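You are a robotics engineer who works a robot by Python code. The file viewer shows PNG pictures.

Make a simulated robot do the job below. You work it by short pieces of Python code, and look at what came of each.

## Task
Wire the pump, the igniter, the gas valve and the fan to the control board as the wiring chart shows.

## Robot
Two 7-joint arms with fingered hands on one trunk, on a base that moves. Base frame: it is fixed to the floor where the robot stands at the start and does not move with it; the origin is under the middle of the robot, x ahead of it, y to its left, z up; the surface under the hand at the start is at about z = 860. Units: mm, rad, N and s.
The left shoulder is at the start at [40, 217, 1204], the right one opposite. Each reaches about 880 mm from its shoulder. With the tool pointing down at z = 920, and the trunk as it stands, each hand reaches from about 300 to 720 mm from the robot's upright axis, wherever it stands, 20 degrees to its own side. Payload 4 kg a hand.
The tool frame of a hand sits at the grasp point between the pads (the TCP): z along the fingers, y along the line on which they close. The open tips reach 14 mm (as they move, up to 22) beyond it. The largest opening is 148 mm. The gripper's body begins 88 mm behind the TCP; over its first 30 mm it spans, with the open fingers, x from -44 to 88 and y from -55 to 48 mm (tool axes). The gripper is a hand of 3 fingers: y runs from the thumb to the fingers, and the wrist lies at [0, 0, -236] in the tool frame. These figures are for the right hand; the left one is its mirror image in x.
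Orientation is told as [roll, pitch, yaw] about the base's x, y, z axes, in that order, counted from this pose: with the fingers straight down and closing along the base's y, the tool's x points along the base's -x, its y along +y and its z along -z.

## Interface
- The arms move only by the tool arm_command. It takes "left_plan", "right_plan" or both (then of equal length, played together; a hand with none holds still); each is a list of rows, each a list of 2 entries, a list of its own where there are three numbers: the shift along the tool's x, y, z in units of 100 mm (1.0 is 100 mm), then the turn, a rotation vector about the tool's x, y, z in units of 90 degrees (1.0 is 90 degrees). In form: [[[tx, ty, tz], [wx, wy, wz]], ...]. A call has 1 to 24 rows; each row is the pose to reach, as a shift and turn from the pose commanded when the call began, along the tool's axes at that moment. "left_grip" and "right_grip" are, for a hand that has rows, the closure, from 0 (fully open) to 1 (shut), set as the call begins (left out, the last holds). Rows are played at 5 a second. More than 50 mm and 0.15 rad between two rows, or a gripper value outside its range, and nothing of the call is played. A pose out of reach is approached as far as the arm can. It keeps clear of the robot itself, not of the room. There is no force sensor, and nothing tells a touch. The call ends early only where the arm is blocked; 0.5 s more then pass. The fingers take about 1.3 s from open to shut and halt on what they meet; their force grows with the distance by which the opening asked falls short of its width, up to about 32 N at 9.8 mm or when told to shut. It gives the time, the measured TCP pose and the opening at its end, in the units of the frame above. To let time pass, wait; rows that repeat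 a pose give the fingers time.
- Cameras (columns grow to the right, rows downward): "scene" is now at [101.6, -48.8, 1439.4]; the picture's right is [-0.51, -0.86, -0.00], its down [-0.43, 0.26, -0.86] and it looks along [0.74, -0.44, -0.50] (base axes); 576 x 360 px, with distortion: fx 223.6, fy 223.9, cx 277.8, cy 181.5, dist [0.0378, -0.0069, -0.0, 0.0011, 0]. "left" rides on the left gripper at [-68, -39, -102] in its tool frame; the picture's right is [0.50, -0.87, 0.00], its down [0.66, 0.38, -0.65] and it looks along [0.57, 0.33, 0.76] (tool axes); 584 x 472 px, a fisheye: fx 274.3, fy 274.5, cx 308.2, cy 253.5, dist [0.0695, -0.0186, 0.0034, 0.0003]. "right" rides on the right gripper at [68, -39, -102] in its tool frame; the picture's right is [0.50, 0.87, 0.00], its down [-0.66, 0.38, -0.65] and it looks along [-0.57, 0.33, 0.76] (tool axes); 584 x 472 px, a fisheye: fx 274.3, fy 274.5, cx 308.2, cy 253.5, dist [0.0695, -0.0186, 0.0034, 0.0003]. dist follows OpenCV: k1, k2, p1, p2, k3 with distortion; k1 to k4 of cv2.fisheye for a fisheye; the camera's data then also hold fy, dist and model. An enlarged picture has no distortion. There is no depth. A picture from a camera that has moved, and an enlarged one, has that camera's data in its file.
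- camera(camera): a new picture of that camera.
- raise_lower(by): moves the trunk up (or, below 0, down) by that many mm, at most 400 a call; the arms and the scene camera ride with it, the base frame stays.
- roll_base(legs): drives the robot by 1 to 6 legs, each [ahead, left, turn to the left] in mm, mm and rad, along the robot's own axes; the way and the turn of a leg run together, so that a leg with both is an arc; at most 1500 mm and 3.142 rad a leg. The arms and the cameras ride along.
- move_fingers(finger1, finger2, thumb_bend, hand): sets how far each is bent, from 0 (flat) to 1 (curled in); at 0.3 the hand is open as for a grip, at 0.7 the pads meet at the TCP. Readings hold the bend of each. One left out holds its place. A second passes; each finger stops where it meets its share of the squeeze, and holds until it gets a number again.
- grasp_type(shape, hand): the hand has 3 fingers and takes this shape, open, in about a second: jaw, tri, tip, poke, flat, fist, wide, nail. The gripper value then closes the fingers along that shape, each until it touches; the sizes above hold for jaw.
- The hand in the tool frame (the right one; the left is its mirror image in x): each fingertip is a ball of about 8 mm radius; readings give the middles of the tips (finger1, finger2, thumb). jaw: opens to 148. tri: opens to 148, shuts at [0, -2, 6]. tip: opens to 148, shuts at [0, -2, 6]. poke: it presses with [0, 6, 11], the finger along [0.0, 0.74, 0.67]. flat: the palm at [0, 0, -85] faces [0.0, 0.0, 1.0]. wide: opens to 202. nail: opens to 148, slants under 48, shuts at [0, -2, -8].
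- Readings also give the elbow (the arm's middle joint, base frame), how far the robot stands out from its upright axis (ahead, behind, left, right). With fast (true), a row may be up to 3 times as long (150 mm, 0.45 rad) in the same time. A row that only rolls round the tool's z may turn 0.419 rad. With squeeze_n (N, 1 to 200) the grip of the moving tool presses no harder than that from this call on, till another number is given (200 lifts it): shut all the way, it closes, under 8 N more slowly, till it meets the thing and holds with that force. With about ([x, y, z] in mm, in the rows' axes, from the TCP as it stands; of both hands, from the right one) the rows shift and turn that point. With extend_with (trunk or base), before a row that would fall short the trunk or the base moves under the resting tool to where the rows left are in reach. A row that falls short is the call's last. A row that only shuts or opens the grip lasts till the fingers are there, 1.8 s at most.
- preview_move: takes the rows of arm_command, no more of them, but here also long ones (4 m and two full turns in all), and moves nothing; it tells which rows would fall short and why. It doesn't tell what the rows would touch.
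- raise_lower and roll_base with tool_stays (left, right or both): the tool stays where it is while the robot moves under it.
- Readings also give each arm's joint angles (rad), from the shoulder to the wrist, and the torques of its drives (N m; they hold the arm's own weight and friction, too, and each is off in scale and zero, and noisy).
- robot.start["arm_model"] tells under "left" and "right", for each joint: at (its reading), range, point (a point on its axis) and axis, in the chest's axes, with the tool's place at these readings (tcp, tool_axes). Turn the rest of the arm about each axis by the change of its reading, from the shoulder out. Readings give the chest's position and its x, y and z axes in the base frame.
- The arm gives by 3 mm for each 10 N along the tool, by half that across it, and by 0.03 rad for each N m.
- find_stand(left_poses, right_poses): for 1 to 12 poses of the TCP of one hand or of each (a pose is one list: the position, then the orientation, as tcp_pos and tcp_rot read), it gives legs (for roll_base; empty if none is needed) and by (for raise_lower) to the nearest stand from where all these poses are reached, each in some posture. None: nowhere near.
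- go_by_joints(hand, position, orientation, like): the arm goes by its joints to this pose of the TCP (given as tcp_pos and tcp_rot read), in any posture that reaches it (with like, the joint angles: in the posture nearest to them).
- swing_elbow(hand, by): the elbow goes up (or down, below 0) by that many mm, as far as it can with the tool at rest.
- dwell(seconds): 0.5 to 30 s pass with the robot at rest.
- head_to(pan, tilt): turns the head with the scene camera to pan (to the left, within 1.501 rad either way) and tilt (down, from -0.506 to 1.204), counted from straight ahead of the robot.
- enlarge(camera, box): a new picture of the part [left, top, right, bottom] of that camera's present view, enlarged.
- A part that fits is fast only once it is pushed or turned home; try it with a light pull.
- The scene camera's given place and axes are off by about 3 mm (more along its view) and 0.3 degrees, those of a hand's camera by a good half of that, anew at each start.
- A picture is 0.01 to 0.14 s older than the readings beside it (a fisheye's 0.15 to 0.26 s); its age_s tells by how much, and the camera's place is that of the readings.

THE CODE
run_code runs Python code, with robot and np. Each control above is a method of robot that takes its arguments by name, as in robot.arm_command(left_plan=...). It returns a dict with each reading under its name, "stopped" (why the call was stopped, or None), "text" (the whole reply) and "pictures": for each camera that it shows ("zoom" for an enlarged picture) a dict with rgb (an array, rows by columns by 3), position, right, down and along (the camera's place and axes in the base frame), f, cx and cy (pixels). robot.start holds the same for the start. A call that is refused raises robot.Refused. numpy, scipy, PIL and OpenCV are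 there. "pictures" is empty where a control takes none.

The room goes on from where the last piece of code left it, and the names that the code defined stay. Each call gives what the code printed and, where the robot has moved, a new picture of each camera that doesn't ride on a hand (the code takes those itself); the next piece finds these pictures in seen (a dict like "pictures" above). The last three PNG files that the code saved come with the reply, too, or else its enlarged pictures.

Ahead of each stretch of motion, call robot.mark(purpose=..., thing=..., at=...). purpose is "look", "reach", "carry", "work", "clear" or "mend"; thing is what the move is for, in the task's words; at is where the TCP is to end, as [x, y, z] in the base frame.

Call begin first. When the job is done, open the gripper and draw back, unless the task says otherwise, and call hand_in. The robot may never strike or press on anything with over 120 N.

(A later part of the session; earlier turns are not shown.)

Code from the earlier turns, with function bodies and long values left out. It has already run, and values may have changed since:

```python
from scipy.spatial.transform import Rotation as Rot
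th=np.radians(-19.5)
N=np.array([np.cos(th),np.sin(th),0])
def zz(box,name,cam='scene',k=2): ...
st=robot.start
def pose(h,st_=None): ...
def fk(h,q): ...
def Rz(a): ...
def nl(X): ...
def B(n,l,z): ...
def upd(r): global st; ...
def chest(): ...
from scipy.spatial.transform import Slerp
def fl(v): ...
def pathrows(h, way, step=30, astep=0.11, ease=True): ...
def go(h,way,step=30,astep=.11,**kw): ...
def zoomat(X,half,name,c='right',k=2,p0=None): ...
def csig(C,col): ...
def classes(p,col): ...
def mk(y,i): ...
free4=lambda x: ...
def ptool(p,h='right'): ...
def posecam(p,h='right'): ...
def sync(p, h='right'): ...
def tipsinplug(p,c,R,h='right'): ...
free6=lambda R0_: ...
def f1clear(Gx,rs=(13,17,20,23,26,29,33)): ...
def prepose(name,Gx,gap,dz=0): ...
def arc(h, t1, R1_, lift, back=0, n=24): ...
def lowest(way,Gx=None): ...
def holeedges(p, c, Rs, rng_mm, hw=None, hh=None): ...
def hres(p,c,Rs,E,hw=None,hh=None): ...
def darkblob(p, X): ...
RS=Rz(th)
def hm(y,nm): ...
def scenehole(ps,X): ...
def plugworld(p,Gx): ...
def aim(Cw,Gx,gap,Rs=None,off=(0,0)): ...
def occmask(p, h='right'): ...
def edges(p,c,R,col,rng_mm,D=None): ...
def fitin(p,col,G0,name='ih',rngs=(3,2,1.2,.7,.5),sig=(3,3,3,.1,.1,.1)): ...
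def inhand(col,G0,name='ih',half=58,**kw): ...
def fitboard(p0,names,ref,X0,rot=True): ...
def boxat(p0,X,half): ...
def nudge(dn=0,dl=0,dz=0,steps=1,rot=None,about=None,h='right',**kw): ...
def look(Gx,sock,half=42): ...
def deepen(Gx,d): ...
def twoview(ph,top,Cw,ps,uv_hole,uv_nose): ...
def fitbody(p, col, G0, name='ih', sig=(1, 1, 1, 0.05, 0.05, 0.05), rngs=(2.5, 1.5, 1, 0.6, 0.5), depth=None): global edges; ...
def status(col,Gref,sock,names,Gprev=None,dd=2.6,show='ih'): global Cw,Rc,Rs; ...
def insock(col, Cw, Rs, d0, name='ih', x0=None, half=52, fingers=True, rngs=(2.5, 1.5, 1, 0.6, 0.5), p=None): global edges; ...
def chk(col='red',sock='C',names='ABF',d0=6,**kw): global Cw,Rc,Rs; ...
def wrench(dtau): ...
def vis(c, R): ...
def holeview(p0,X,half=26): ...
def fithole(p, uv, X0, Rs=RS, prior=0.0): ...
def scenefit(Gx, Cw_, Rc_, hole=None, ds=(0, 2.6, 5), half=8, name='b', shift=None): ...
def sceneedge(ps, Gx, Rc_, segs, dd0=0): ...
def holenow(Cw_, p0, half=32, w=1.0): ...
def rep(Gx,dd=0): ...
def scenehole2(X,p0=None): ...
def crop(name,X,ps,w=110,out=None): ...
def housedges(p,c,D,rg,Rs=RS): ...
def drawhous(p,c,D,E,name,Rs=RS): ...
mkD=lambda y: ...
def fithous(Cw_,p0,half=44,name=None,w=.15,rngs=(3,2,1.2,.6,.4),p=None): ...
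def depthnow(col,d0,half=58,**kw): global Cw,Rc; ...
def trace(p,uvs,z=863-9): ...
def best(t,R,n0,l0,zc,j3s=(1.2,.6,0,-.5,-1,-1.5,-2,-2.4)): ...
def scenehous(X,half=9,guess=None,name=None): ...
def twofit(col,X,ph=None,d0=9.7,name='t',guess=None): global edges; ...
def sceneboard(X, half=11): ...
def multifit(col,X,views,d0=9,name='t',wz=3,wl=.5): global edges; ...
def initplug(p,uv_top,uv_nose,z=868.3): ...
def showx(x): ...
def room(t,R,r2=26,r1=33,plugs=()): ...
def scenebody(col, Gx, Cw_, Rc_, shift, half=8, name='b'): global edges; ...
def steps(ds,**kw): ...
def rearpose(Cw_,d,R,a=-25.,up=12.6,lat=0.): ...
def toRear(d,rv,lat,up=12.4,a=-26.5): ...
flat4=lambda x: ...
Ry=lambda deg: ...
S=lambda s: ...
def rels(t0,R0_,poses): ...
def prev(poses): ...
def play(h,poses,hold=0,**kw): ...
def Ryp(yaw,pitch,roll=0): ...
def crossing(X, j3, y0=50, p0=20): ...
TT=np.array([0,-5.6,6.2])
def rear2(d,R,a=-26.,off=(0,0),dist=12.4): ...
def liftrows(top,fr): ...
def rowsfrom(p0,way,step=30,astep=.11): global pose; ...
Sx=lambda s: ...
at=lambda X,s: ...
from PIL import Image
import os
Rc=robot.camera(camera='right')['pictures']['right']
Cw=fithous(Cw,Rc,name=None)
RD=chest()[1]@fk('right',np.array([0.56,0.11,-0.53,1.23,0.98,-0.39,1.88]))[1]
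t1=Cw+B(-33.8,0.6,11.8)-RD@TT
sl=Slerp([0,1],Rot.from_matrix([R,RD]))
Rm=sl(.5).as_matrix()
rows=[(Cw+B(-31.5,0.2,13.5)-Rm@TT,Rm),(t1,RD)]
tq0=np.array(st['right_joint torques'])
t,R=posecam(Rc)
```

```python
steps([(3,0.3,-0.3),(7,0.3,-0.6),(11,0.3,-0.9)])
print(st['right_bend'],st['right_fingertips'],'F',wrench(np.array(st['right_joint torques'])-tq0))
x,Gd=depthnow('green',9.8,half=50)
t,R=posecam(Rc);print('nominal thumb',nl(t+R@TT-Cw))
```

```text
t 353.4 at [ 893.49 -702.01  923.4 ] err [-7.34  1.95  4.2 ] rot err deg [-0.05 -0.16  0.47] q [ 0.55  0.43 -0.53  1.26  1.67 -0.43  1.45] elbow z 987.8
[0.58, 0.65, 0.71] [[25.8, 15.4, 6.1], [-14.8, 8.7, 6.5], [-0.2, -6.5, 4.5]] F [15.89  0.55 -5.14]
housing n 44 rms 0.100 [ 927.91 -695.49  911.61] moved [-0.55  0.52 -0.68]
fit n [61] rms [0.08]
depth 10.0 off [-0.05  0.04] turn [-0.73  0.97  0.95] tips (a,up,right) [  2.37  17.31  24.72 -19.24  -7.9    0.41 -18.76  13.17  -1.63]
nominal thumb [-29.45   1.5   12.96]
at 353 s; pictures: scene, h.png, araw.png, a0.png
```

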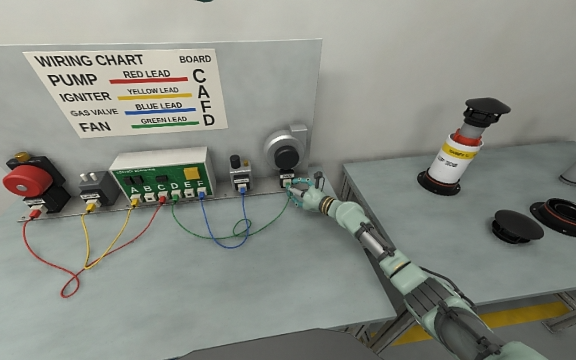

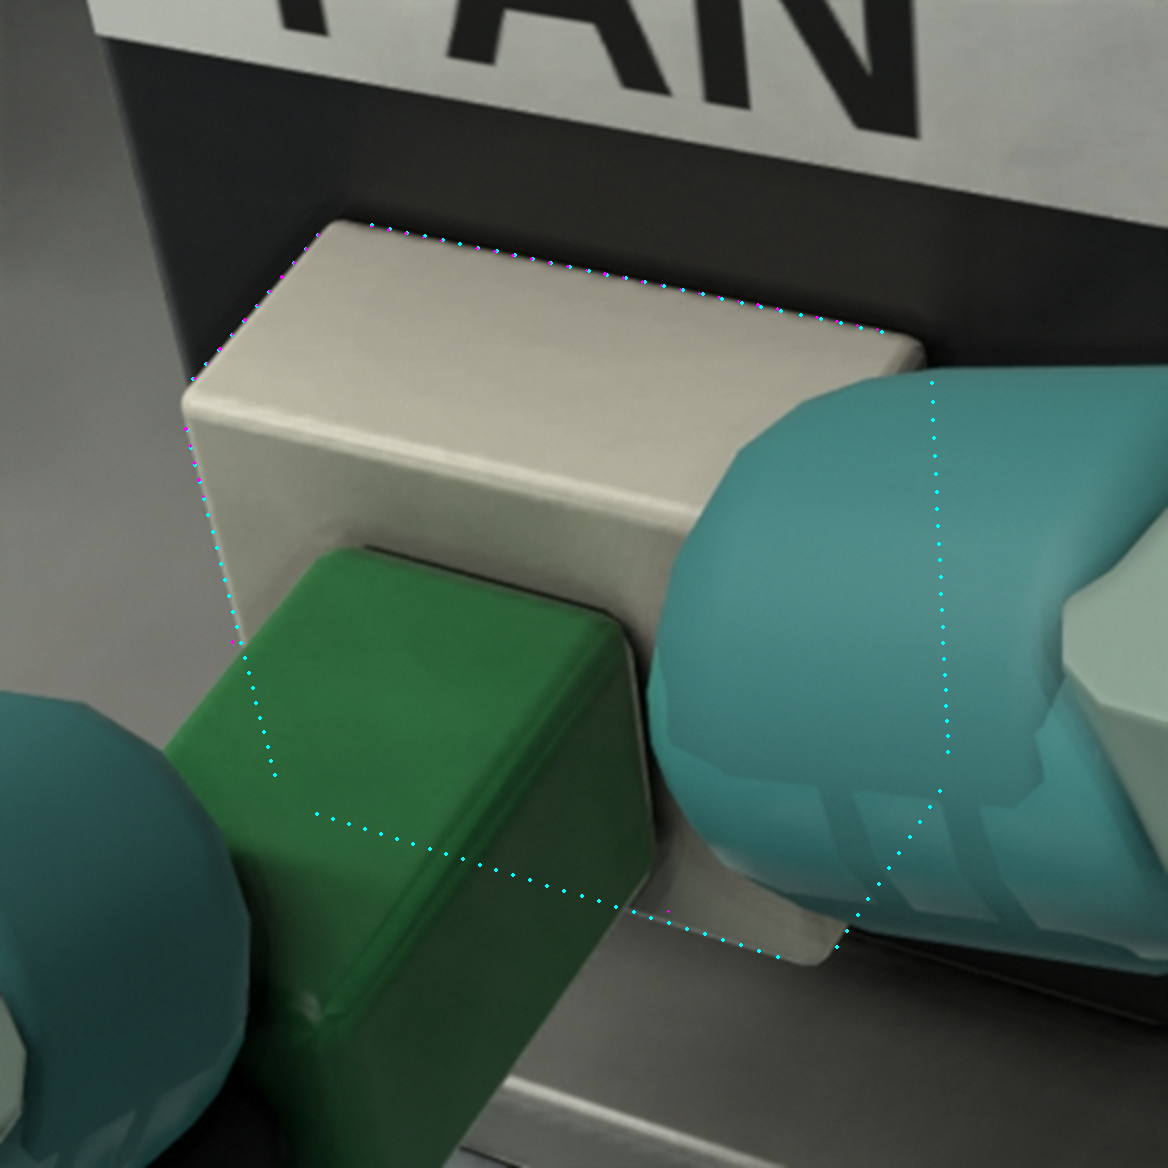

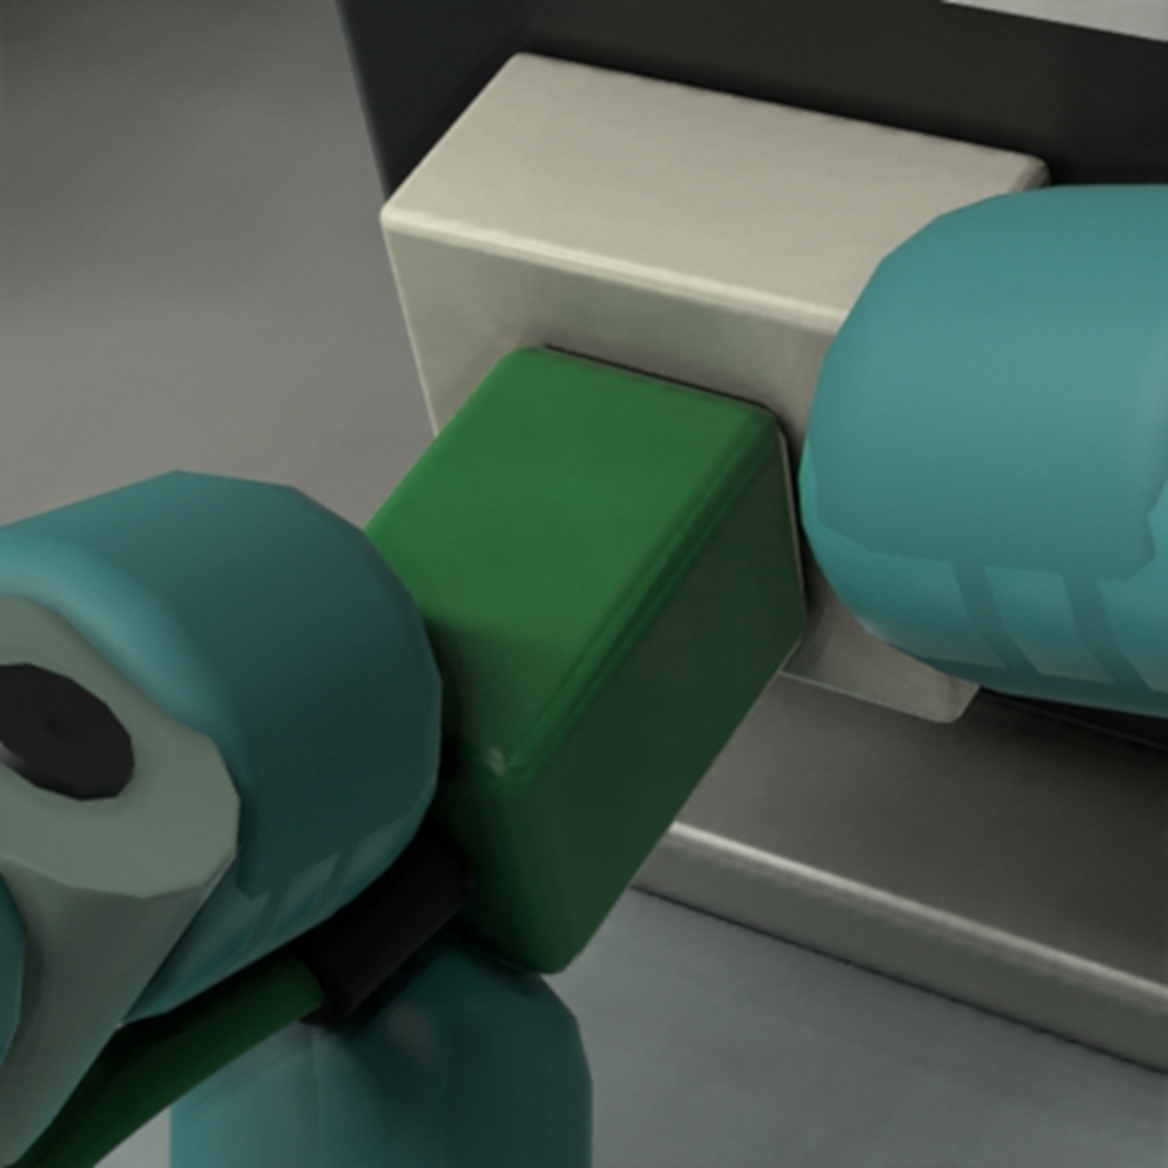

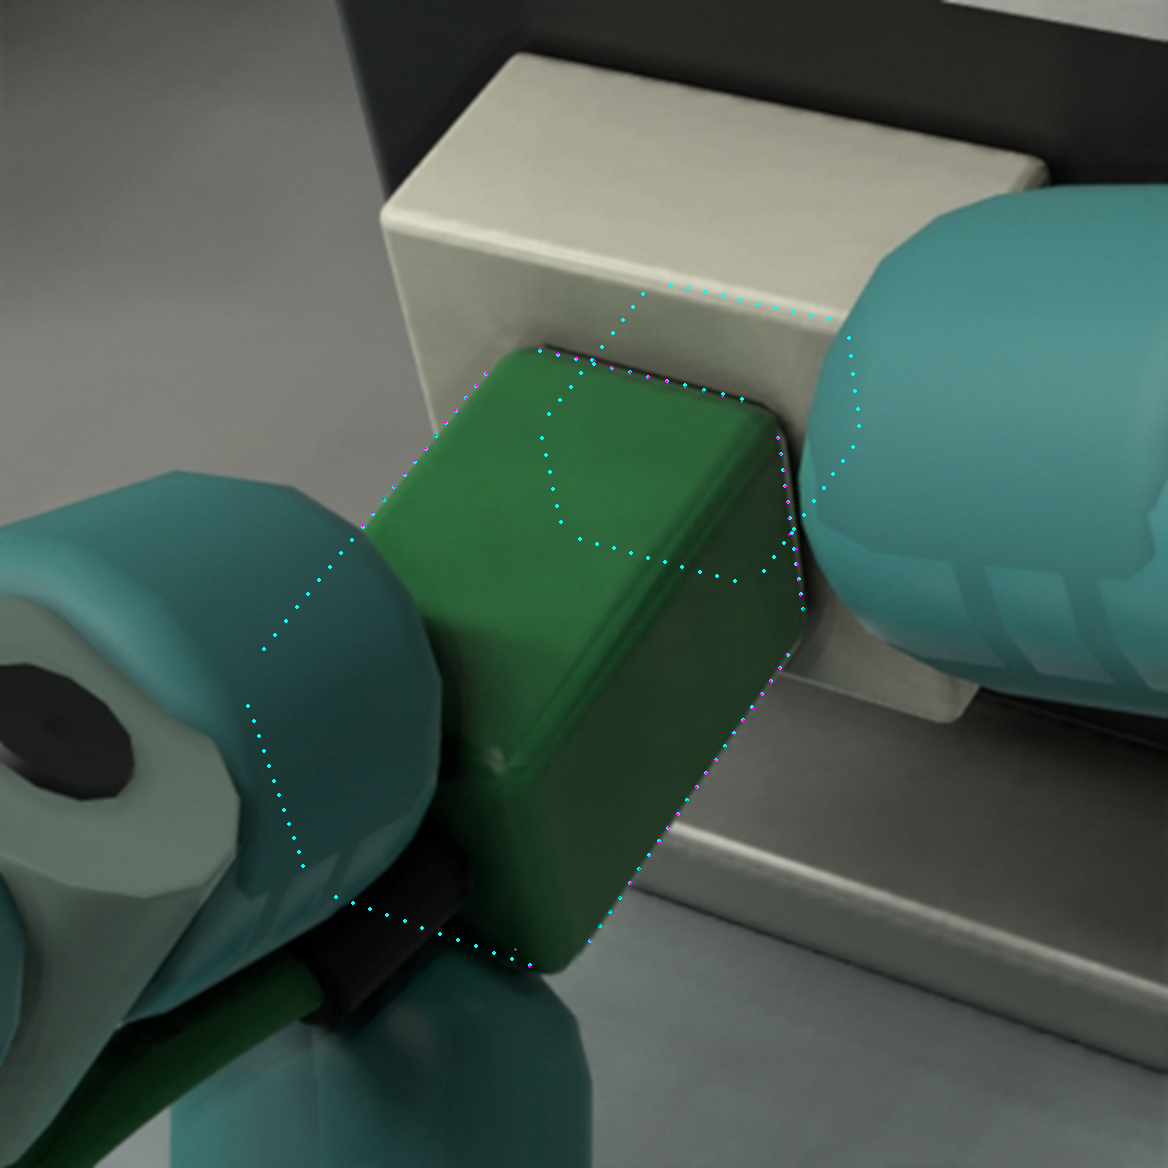

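```python
t,R=pose('right')
robot.mark(purpose='clear',thing='green lead in the fan socket',at=fl(t+B(-150,-40,110)))
steps([(-3.5,0,0.4),(-7,0,0.7)])
print('F',wrench(np.array(st['right_joint torques'])-tq0))
x,Gd=depthnow('green',9.9,half=50)
t,R=posecam(Rc);print('nominal thumb',nl(t+R@TT-Cw))
if x[0]>9.6 and abs(np.degrees(x[4]))<1.8:
    upd(robot.move_fingers(hand='right',finger2=0.57,thumb_bend=0.688))
    x,Gd=depthnow('green',9.9,half=50)
    t,R=posecam(Rc);print('tips now',[nl(t+R@np.array(x_)-Cw) for x_ in st['right_fingertips']])
```

```text
t 354.4 at [ 893.66 -702.8   921.1 ] err [ 7.17 -0.79 -3.  ] rot err deg [ 0.05  0.03 -0.34] q [ 0.54  0.44 -0.54  1.29  1.64 -0.42  1.48] elbow z 986.8
F [ 5.49  0.53 -2.3 ]
housing n 53 rms 0.088 [ 929.02 -694.39  911.7 ] moved [1.11 1.1  0.08]
fit n [62] rms [0.06]
depth 8.8 off [-1.    0.98] turn [-0.52  1.37  1.24] tips (a,up,right) [  0.85  16.81  26.01 -21.21  -8.08   2.02 -18.92  13.12  -1.75]
nominal thumb [-31.8   -0.78  13.48]
at 354 s; pictures: scene, h.png, araw.png, a0.png
```

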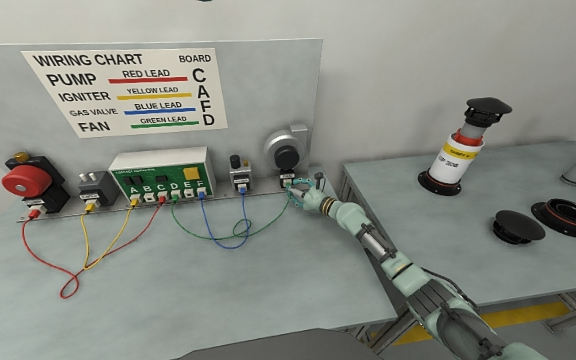

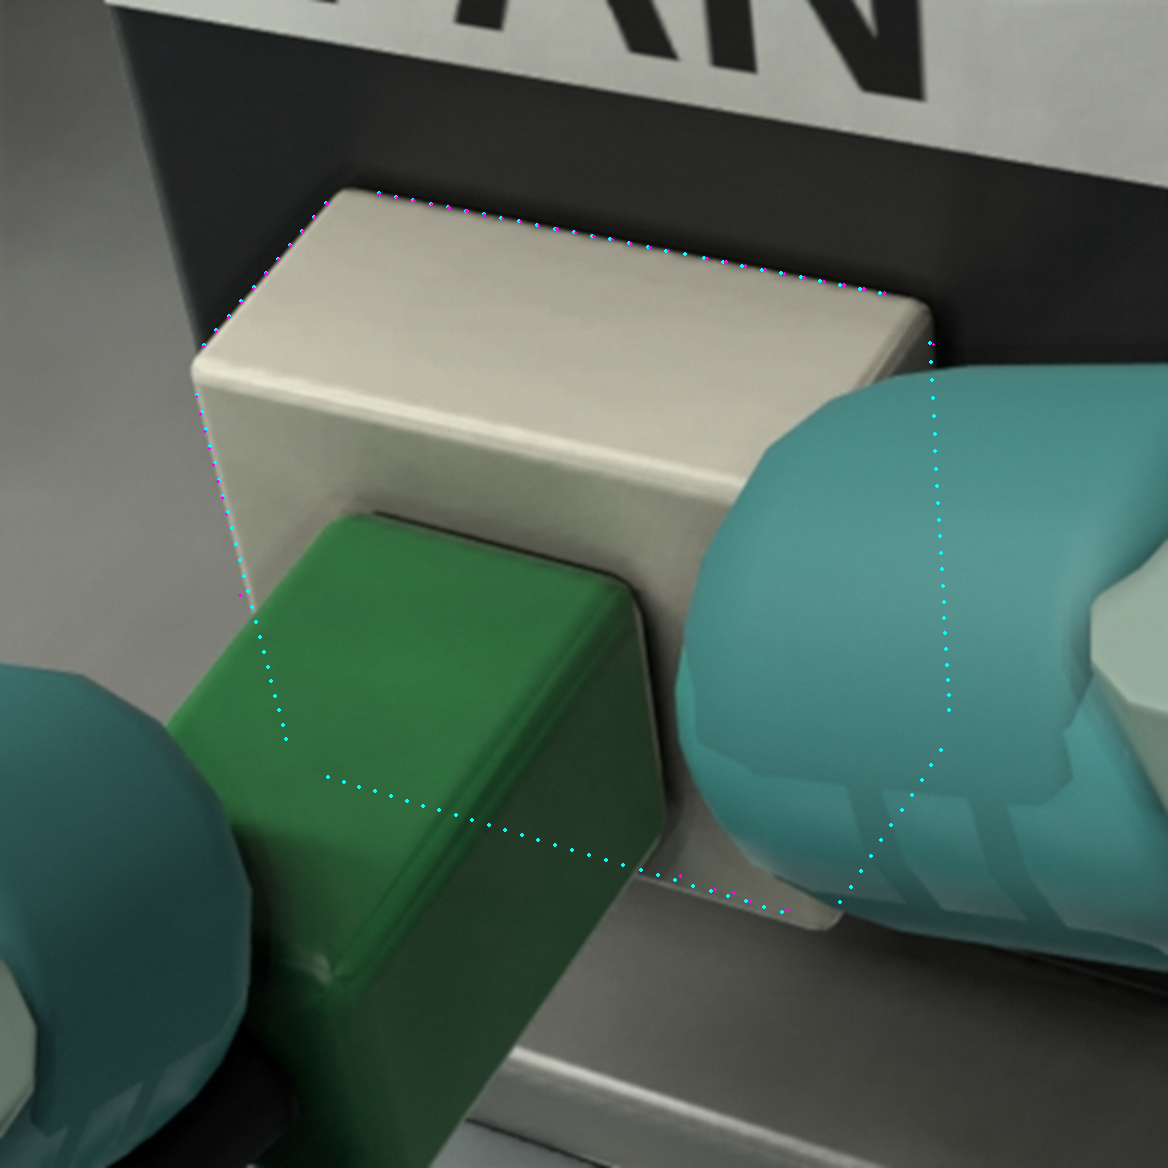

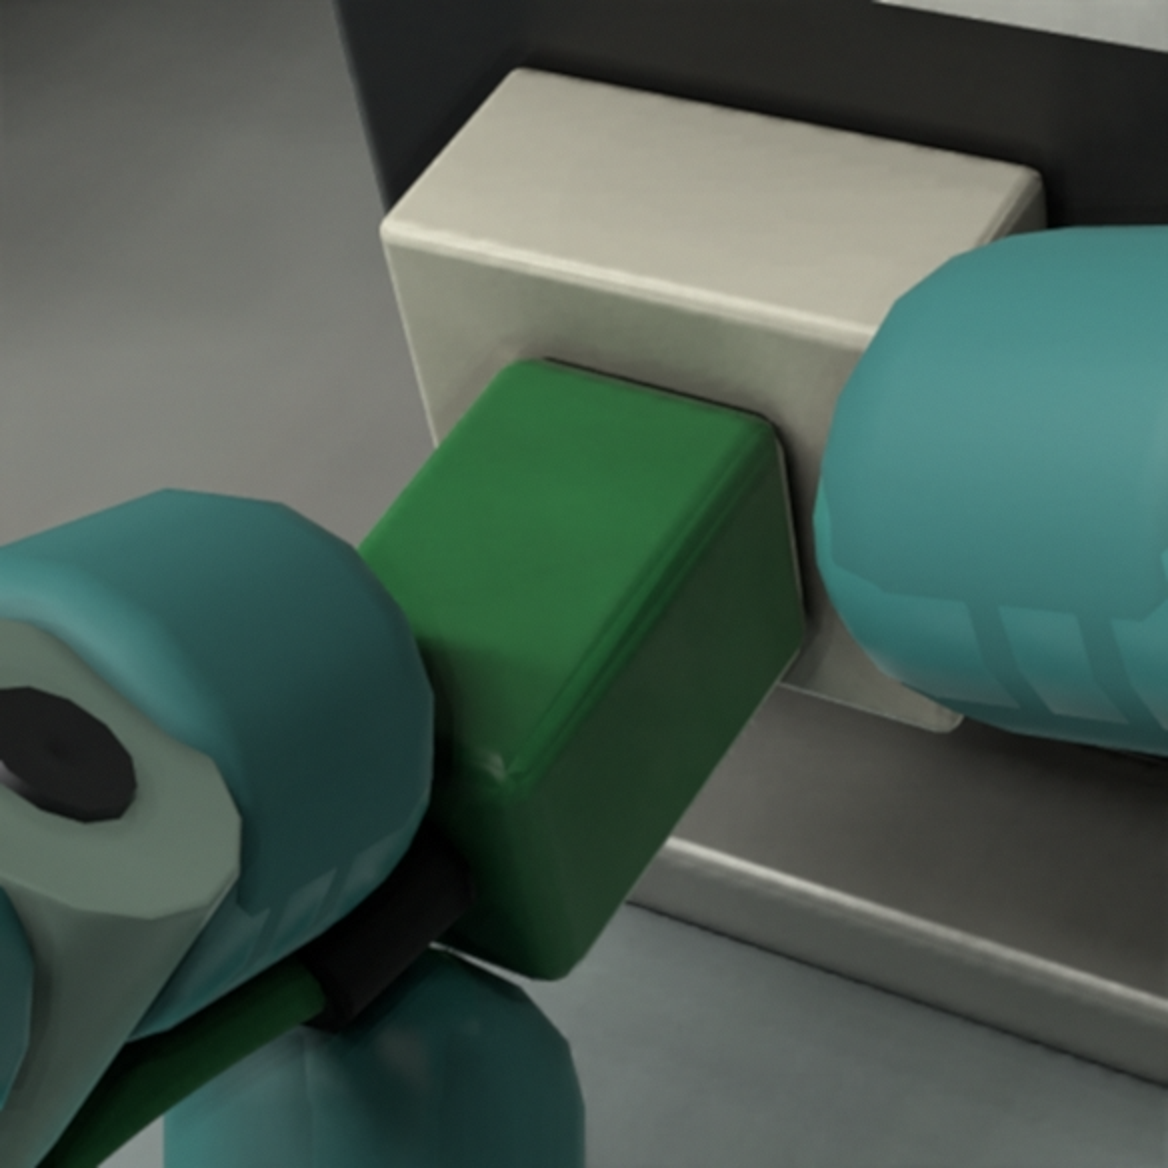

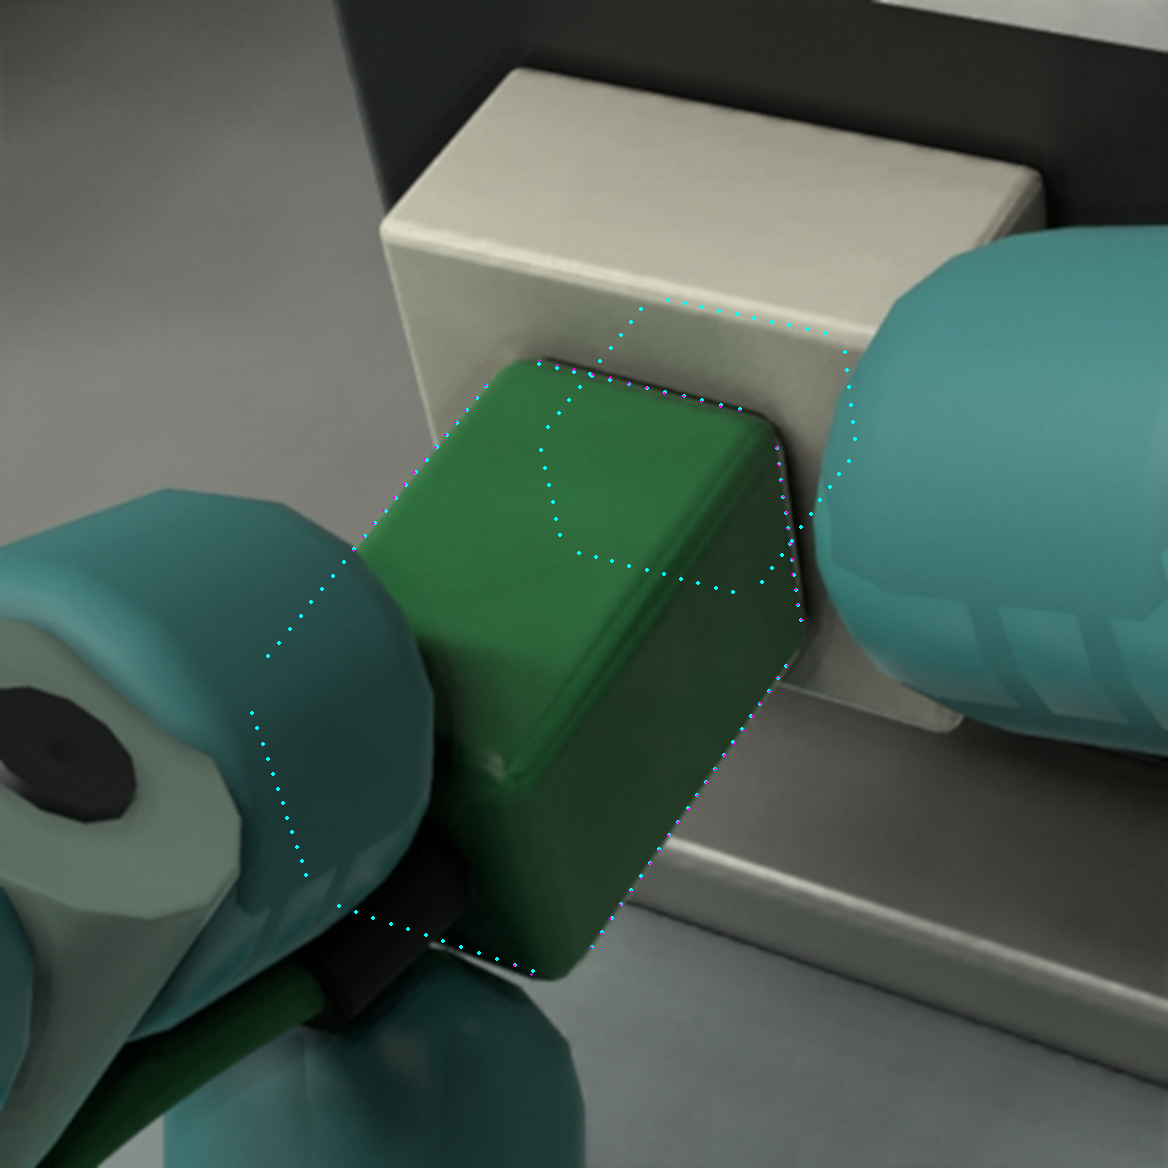

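```python
steps([(-1.8,0,0)])
upd(robot.move_fingers(hand='right',finger2=0.57,thumb_bend=0.685))
x,Gd=depthnow('green',9.9,half=50)
t,R=posecam(Rc);print('tips now',[nl(t+R@np.array(x_)-Cw) for x_ in st['right_fingertips']])
pz=zz([250,150,400,260],'w','scene',k=2)
```

```text
t 355.3 at [ 891.96 -703.09  922.6 ] err [ 0.1  -0.28  1.5 ] rot err deg [-0.14  0.02 -0.2 ] q [ 0.54  0.45 -0.54  1.3   1.62 -0.41  1.49] elbow z 986.2
housing n 43 rms 0.084 [ 929.45 -694.87  912.01] moved [ 0.43 -0.48  0.31]
fit n [64] rms [0.06]
depth 9.0 off [-0.79  0.89] turn [-0.53  1.32  1.02] tips (a,up,right) [  0.33  16.3   25.33 -25.73 -24.95   0.1  -21.01  15.11  -5.55]
tips now [array([-12.52, -26.19,  17.72]), array([-39.97,  -1.83, -23.14]), array([-34.44,   4.29,  16.74])]
at 356 s; pictures: scene, araw.png, a0.png, w.png
```

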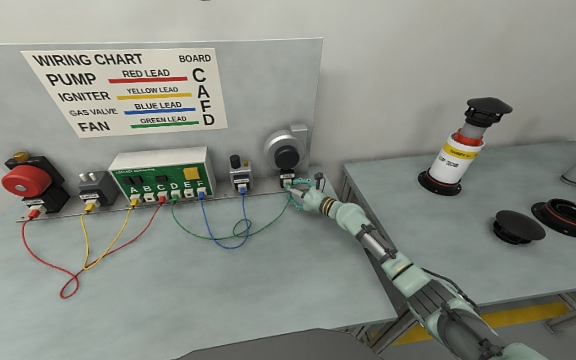

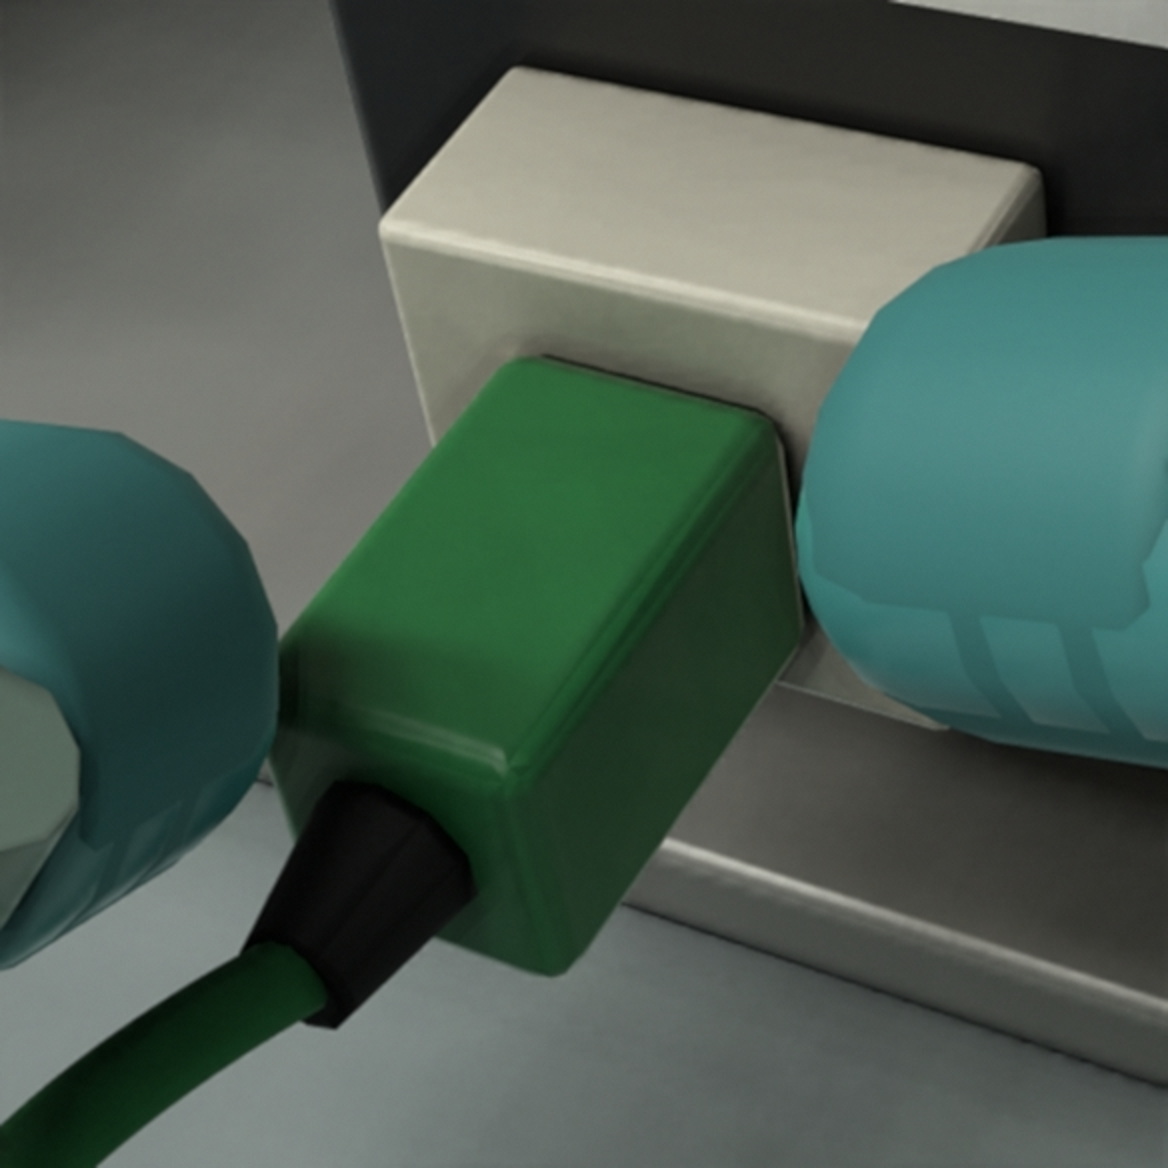

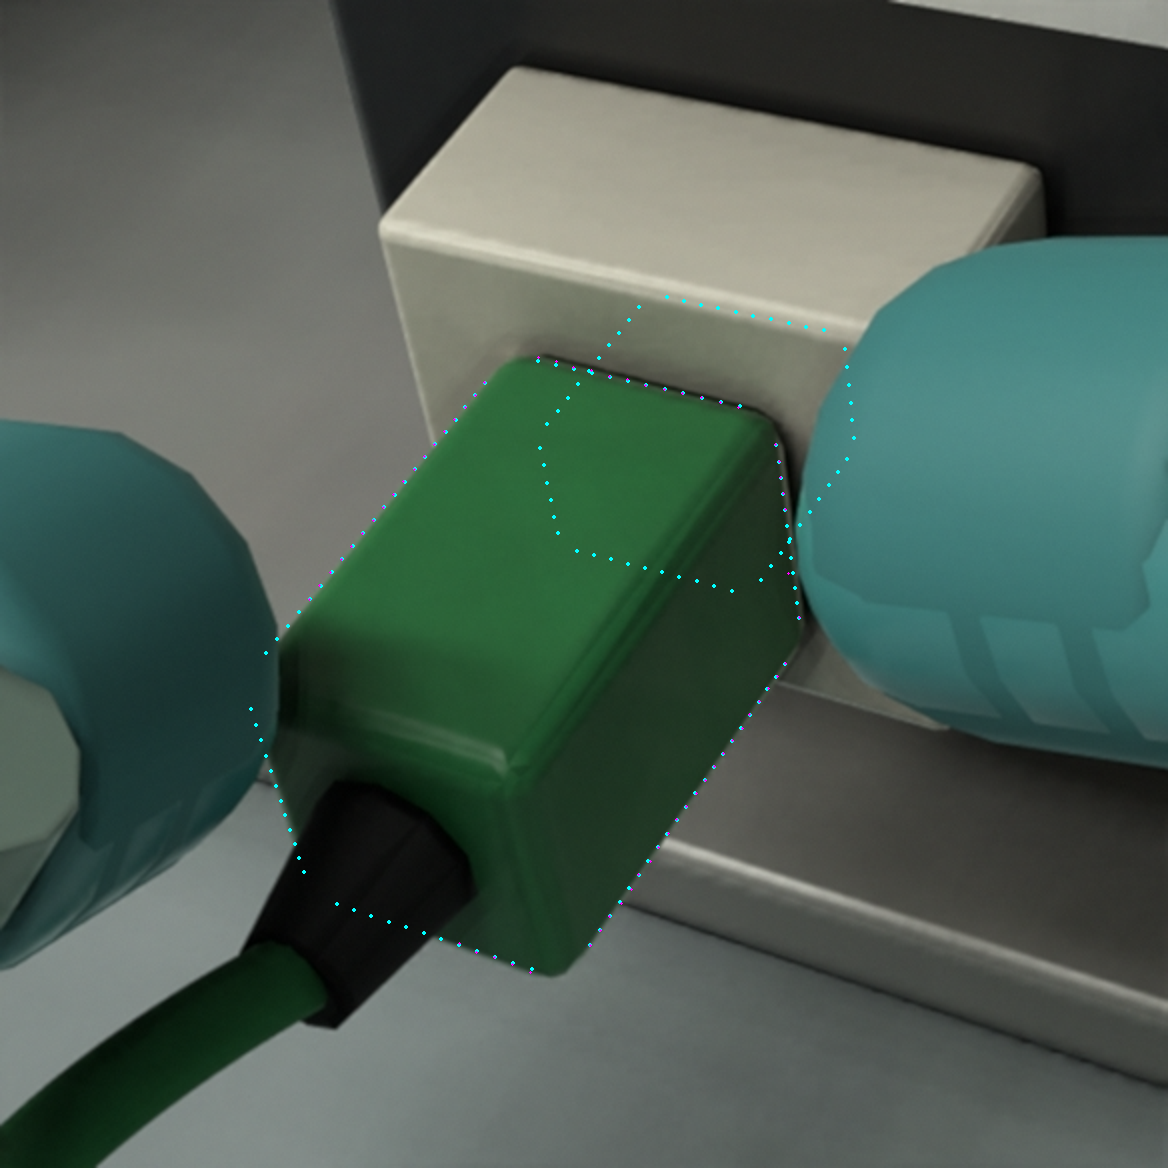

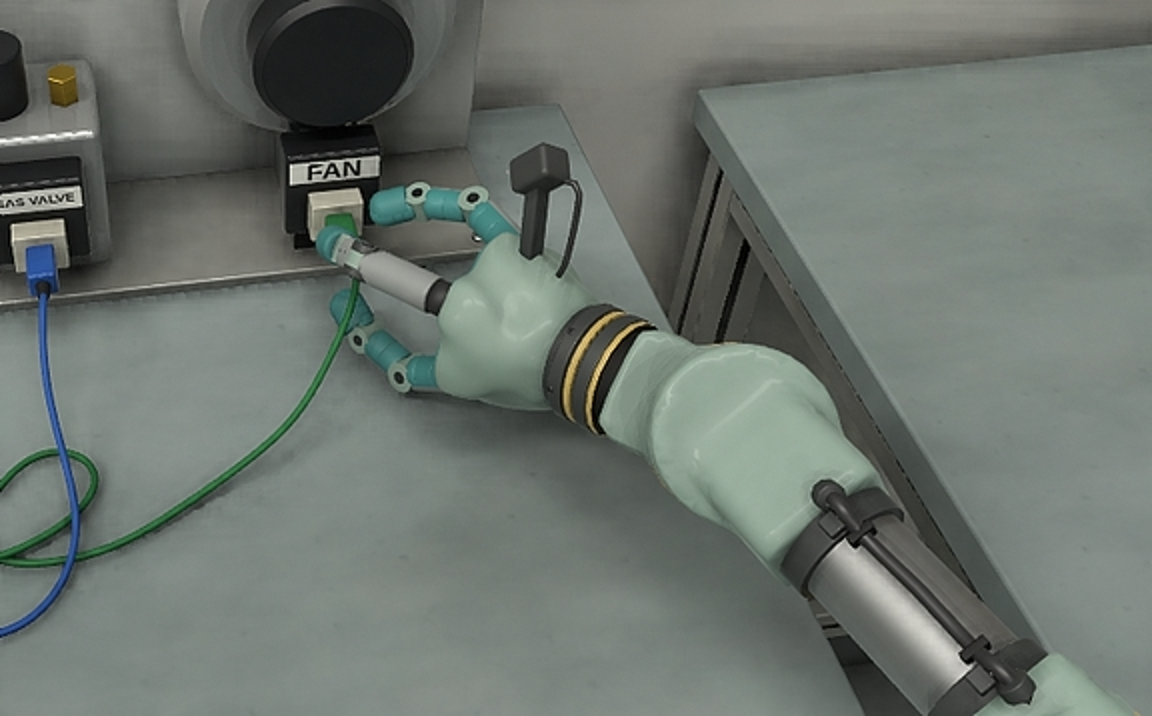

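```python
t,R=pose('right')
rows=[(t+B(*d),R) for d in [(-5,-2,1.5),(-14,-17,5),(-26,-32,16),(-44,-40,40),(-64,-42,68),(-80,-42,88)]]
if prev(rows):
    play('right',rows)
    Rc=robot.camera(camera='right')['pictures']['right']
    Image.fromarray(Rc['rgb']).resize((1168,944)).save('r.png')
    Cw=fithous(Cw,Rc,half=30,name=None);CwF=Cw.copy()
    xF,_=insock('green',Cw,RS,10,name='a',half=30,rngs=(3.5,2.5,1.5,1,.6,.5))
```

```text
every row is in reach
t 358.8 at [ 812.19 -743.85 1010.5 ] err [-0.23  0.44 -0.2 ] rot err deg [0. 0. 0.] q [ 0.38  0.68 -0.42  1.82  1.19 -0.56  2.2 ] elbow z 1000.5
housing n 38 rms 0.021 [ 928.02 -694.35  911.3 ] moved [-1.42  0.52 -0.71]
fit n [54] rms [0.11]
depth 10.4 off [-0.31  0.16] turn [-4.14 -2.64 -1.41] tips (a,up,right) [ -72.93  104.29   78.44 -102.84   66.61   51.95  -95.61  106.55   48.59]
at 359 s; pictures: scene, r.png, araw.png, a0.png
```

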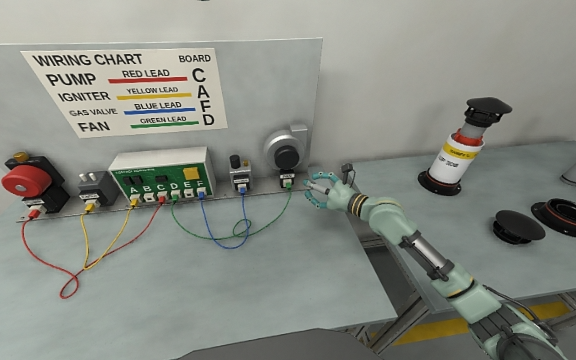

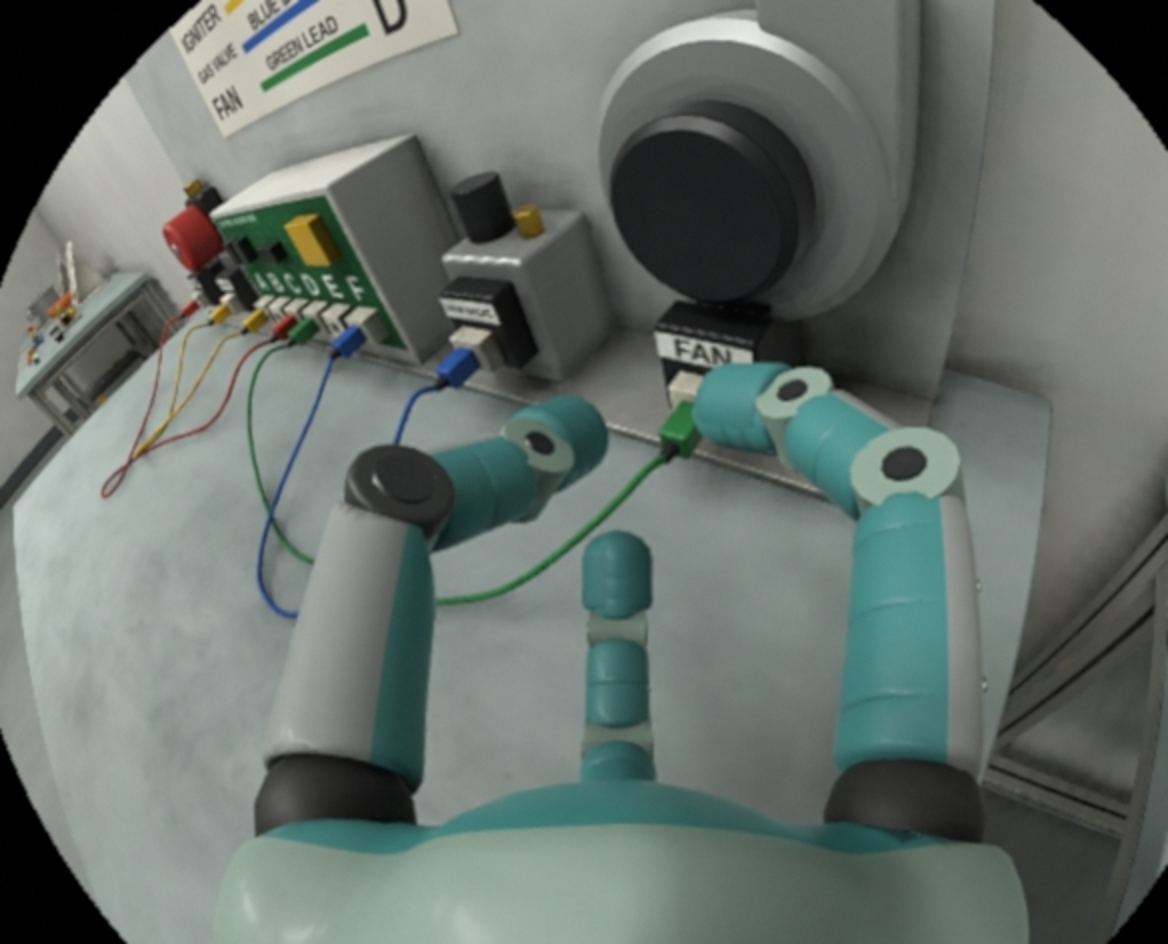

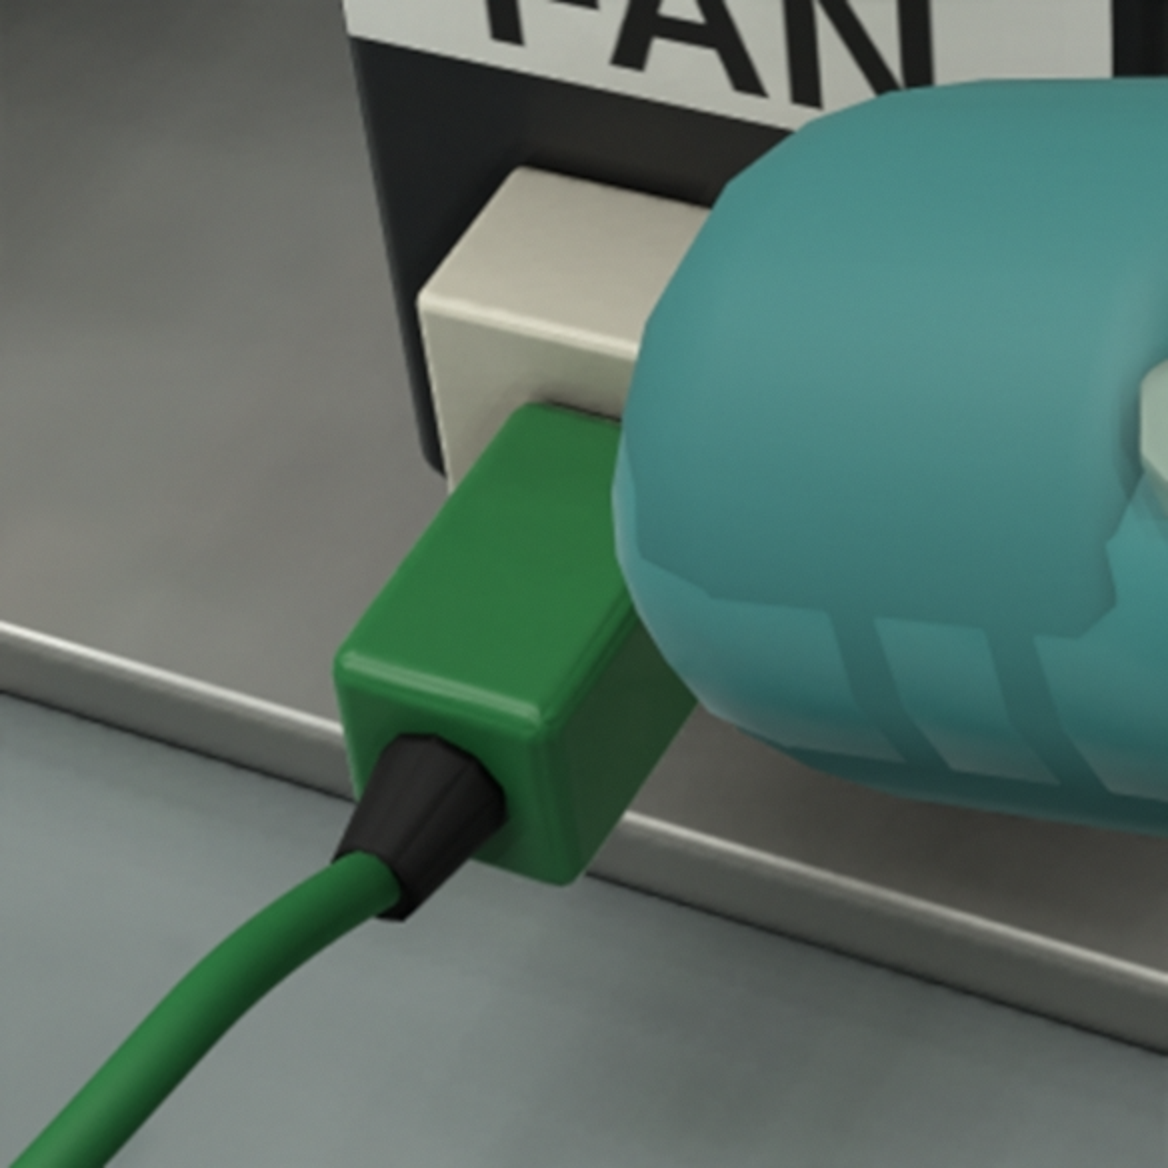

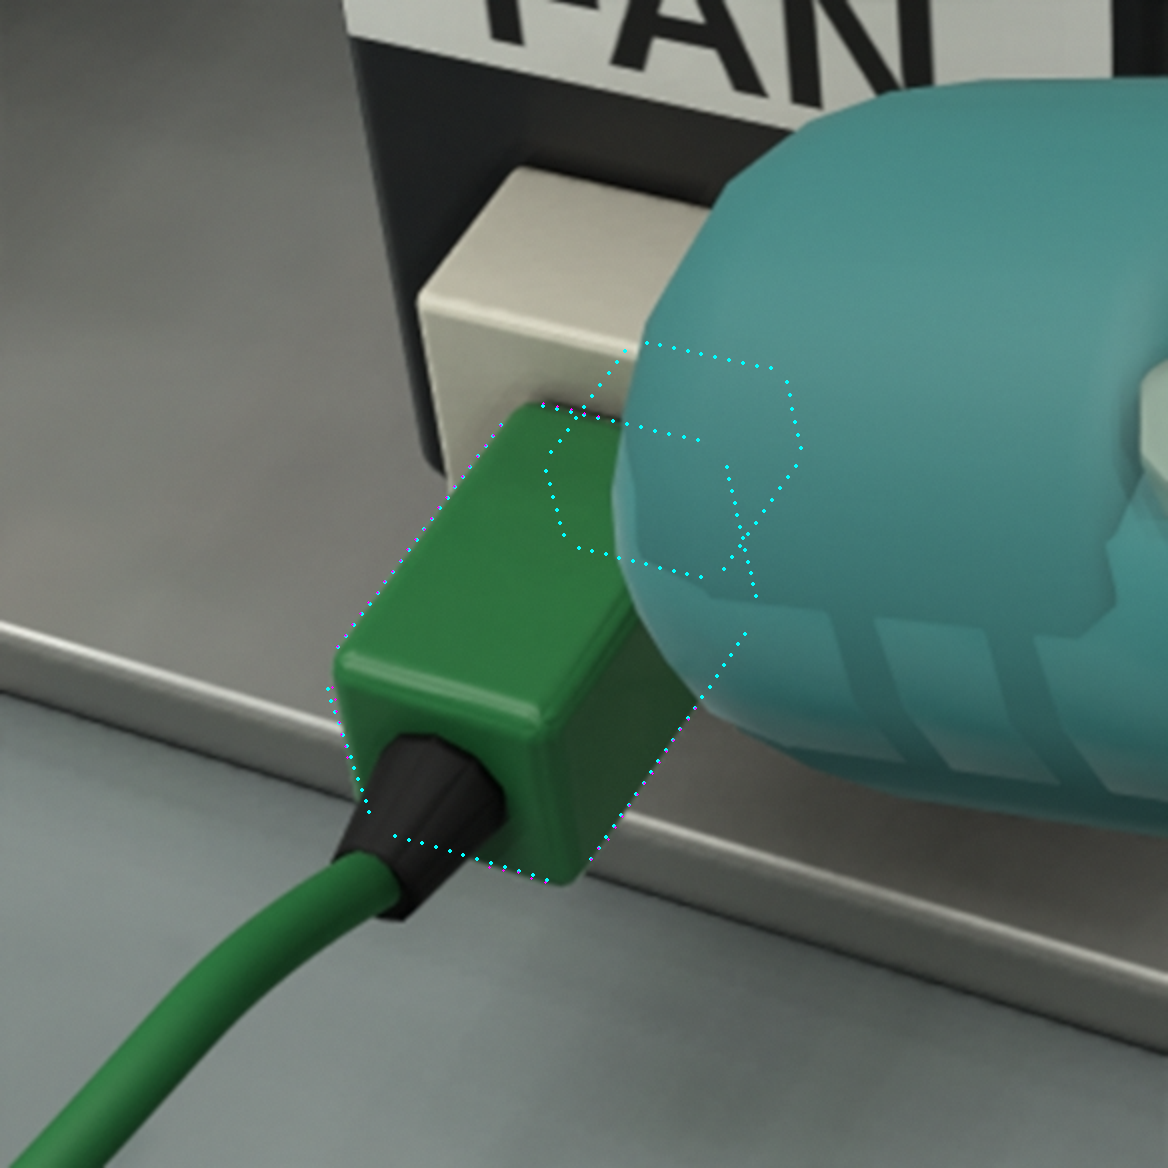

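```python
socks={'gas':(927,-530,912),'F':(927,-380,912),'D':(927,-293,912),'C':(927,-249,912),'A':(927,-161,912)}
ims=[]
for k,X in socks.items():
    d=np.linalg.norm(B(*X)-Rc['position']);half=max(7,int(274*26/d))
    p=zoomat(B(*X)-N*8,half,'tmp','right',k=1,p0=Rc);ims.append(Image.fromarray(p['rgb']))
p=zoomat(B(920,60,912),16,'tmp','right',k=1,p0=Rc);ims.append(Image.fromarray(p['rgb']))
w,h=ims[0].size;M=Image.new('RGB',(3*w,2*h))
for i,im in enumerate(ims):M.paste(im,((i%3)*w,(i//3)*h))
M.save('m.png')
p0=robot.camera(camera='scene')['pictures']['scene']
ims=[]
for X in [(927,-695,903),(927,-530,903),(927,-358,903),(927,-271,903),(927,-183,903)]:
    p=zoomat(B(*X)-N*10,10,'tmp','scene',k=1,p0=p0);ims.append(Image.fromarray(p['rgb']))
p=zz([22,190,102,240],'tmp','scene',k=1);ims.append(Image.fromarray(p['rgb']))
w,h=ims[0].size;M=Image.new('RGB',(3*w,2*h))
for i,im in enumerate(ims):M.paste(im,((i%3)*w,(i//3)*h))
M.save('m2.png');os.remove('tmp.png')
```

```text
at 359 s; pictures: m.png, m2.png
```

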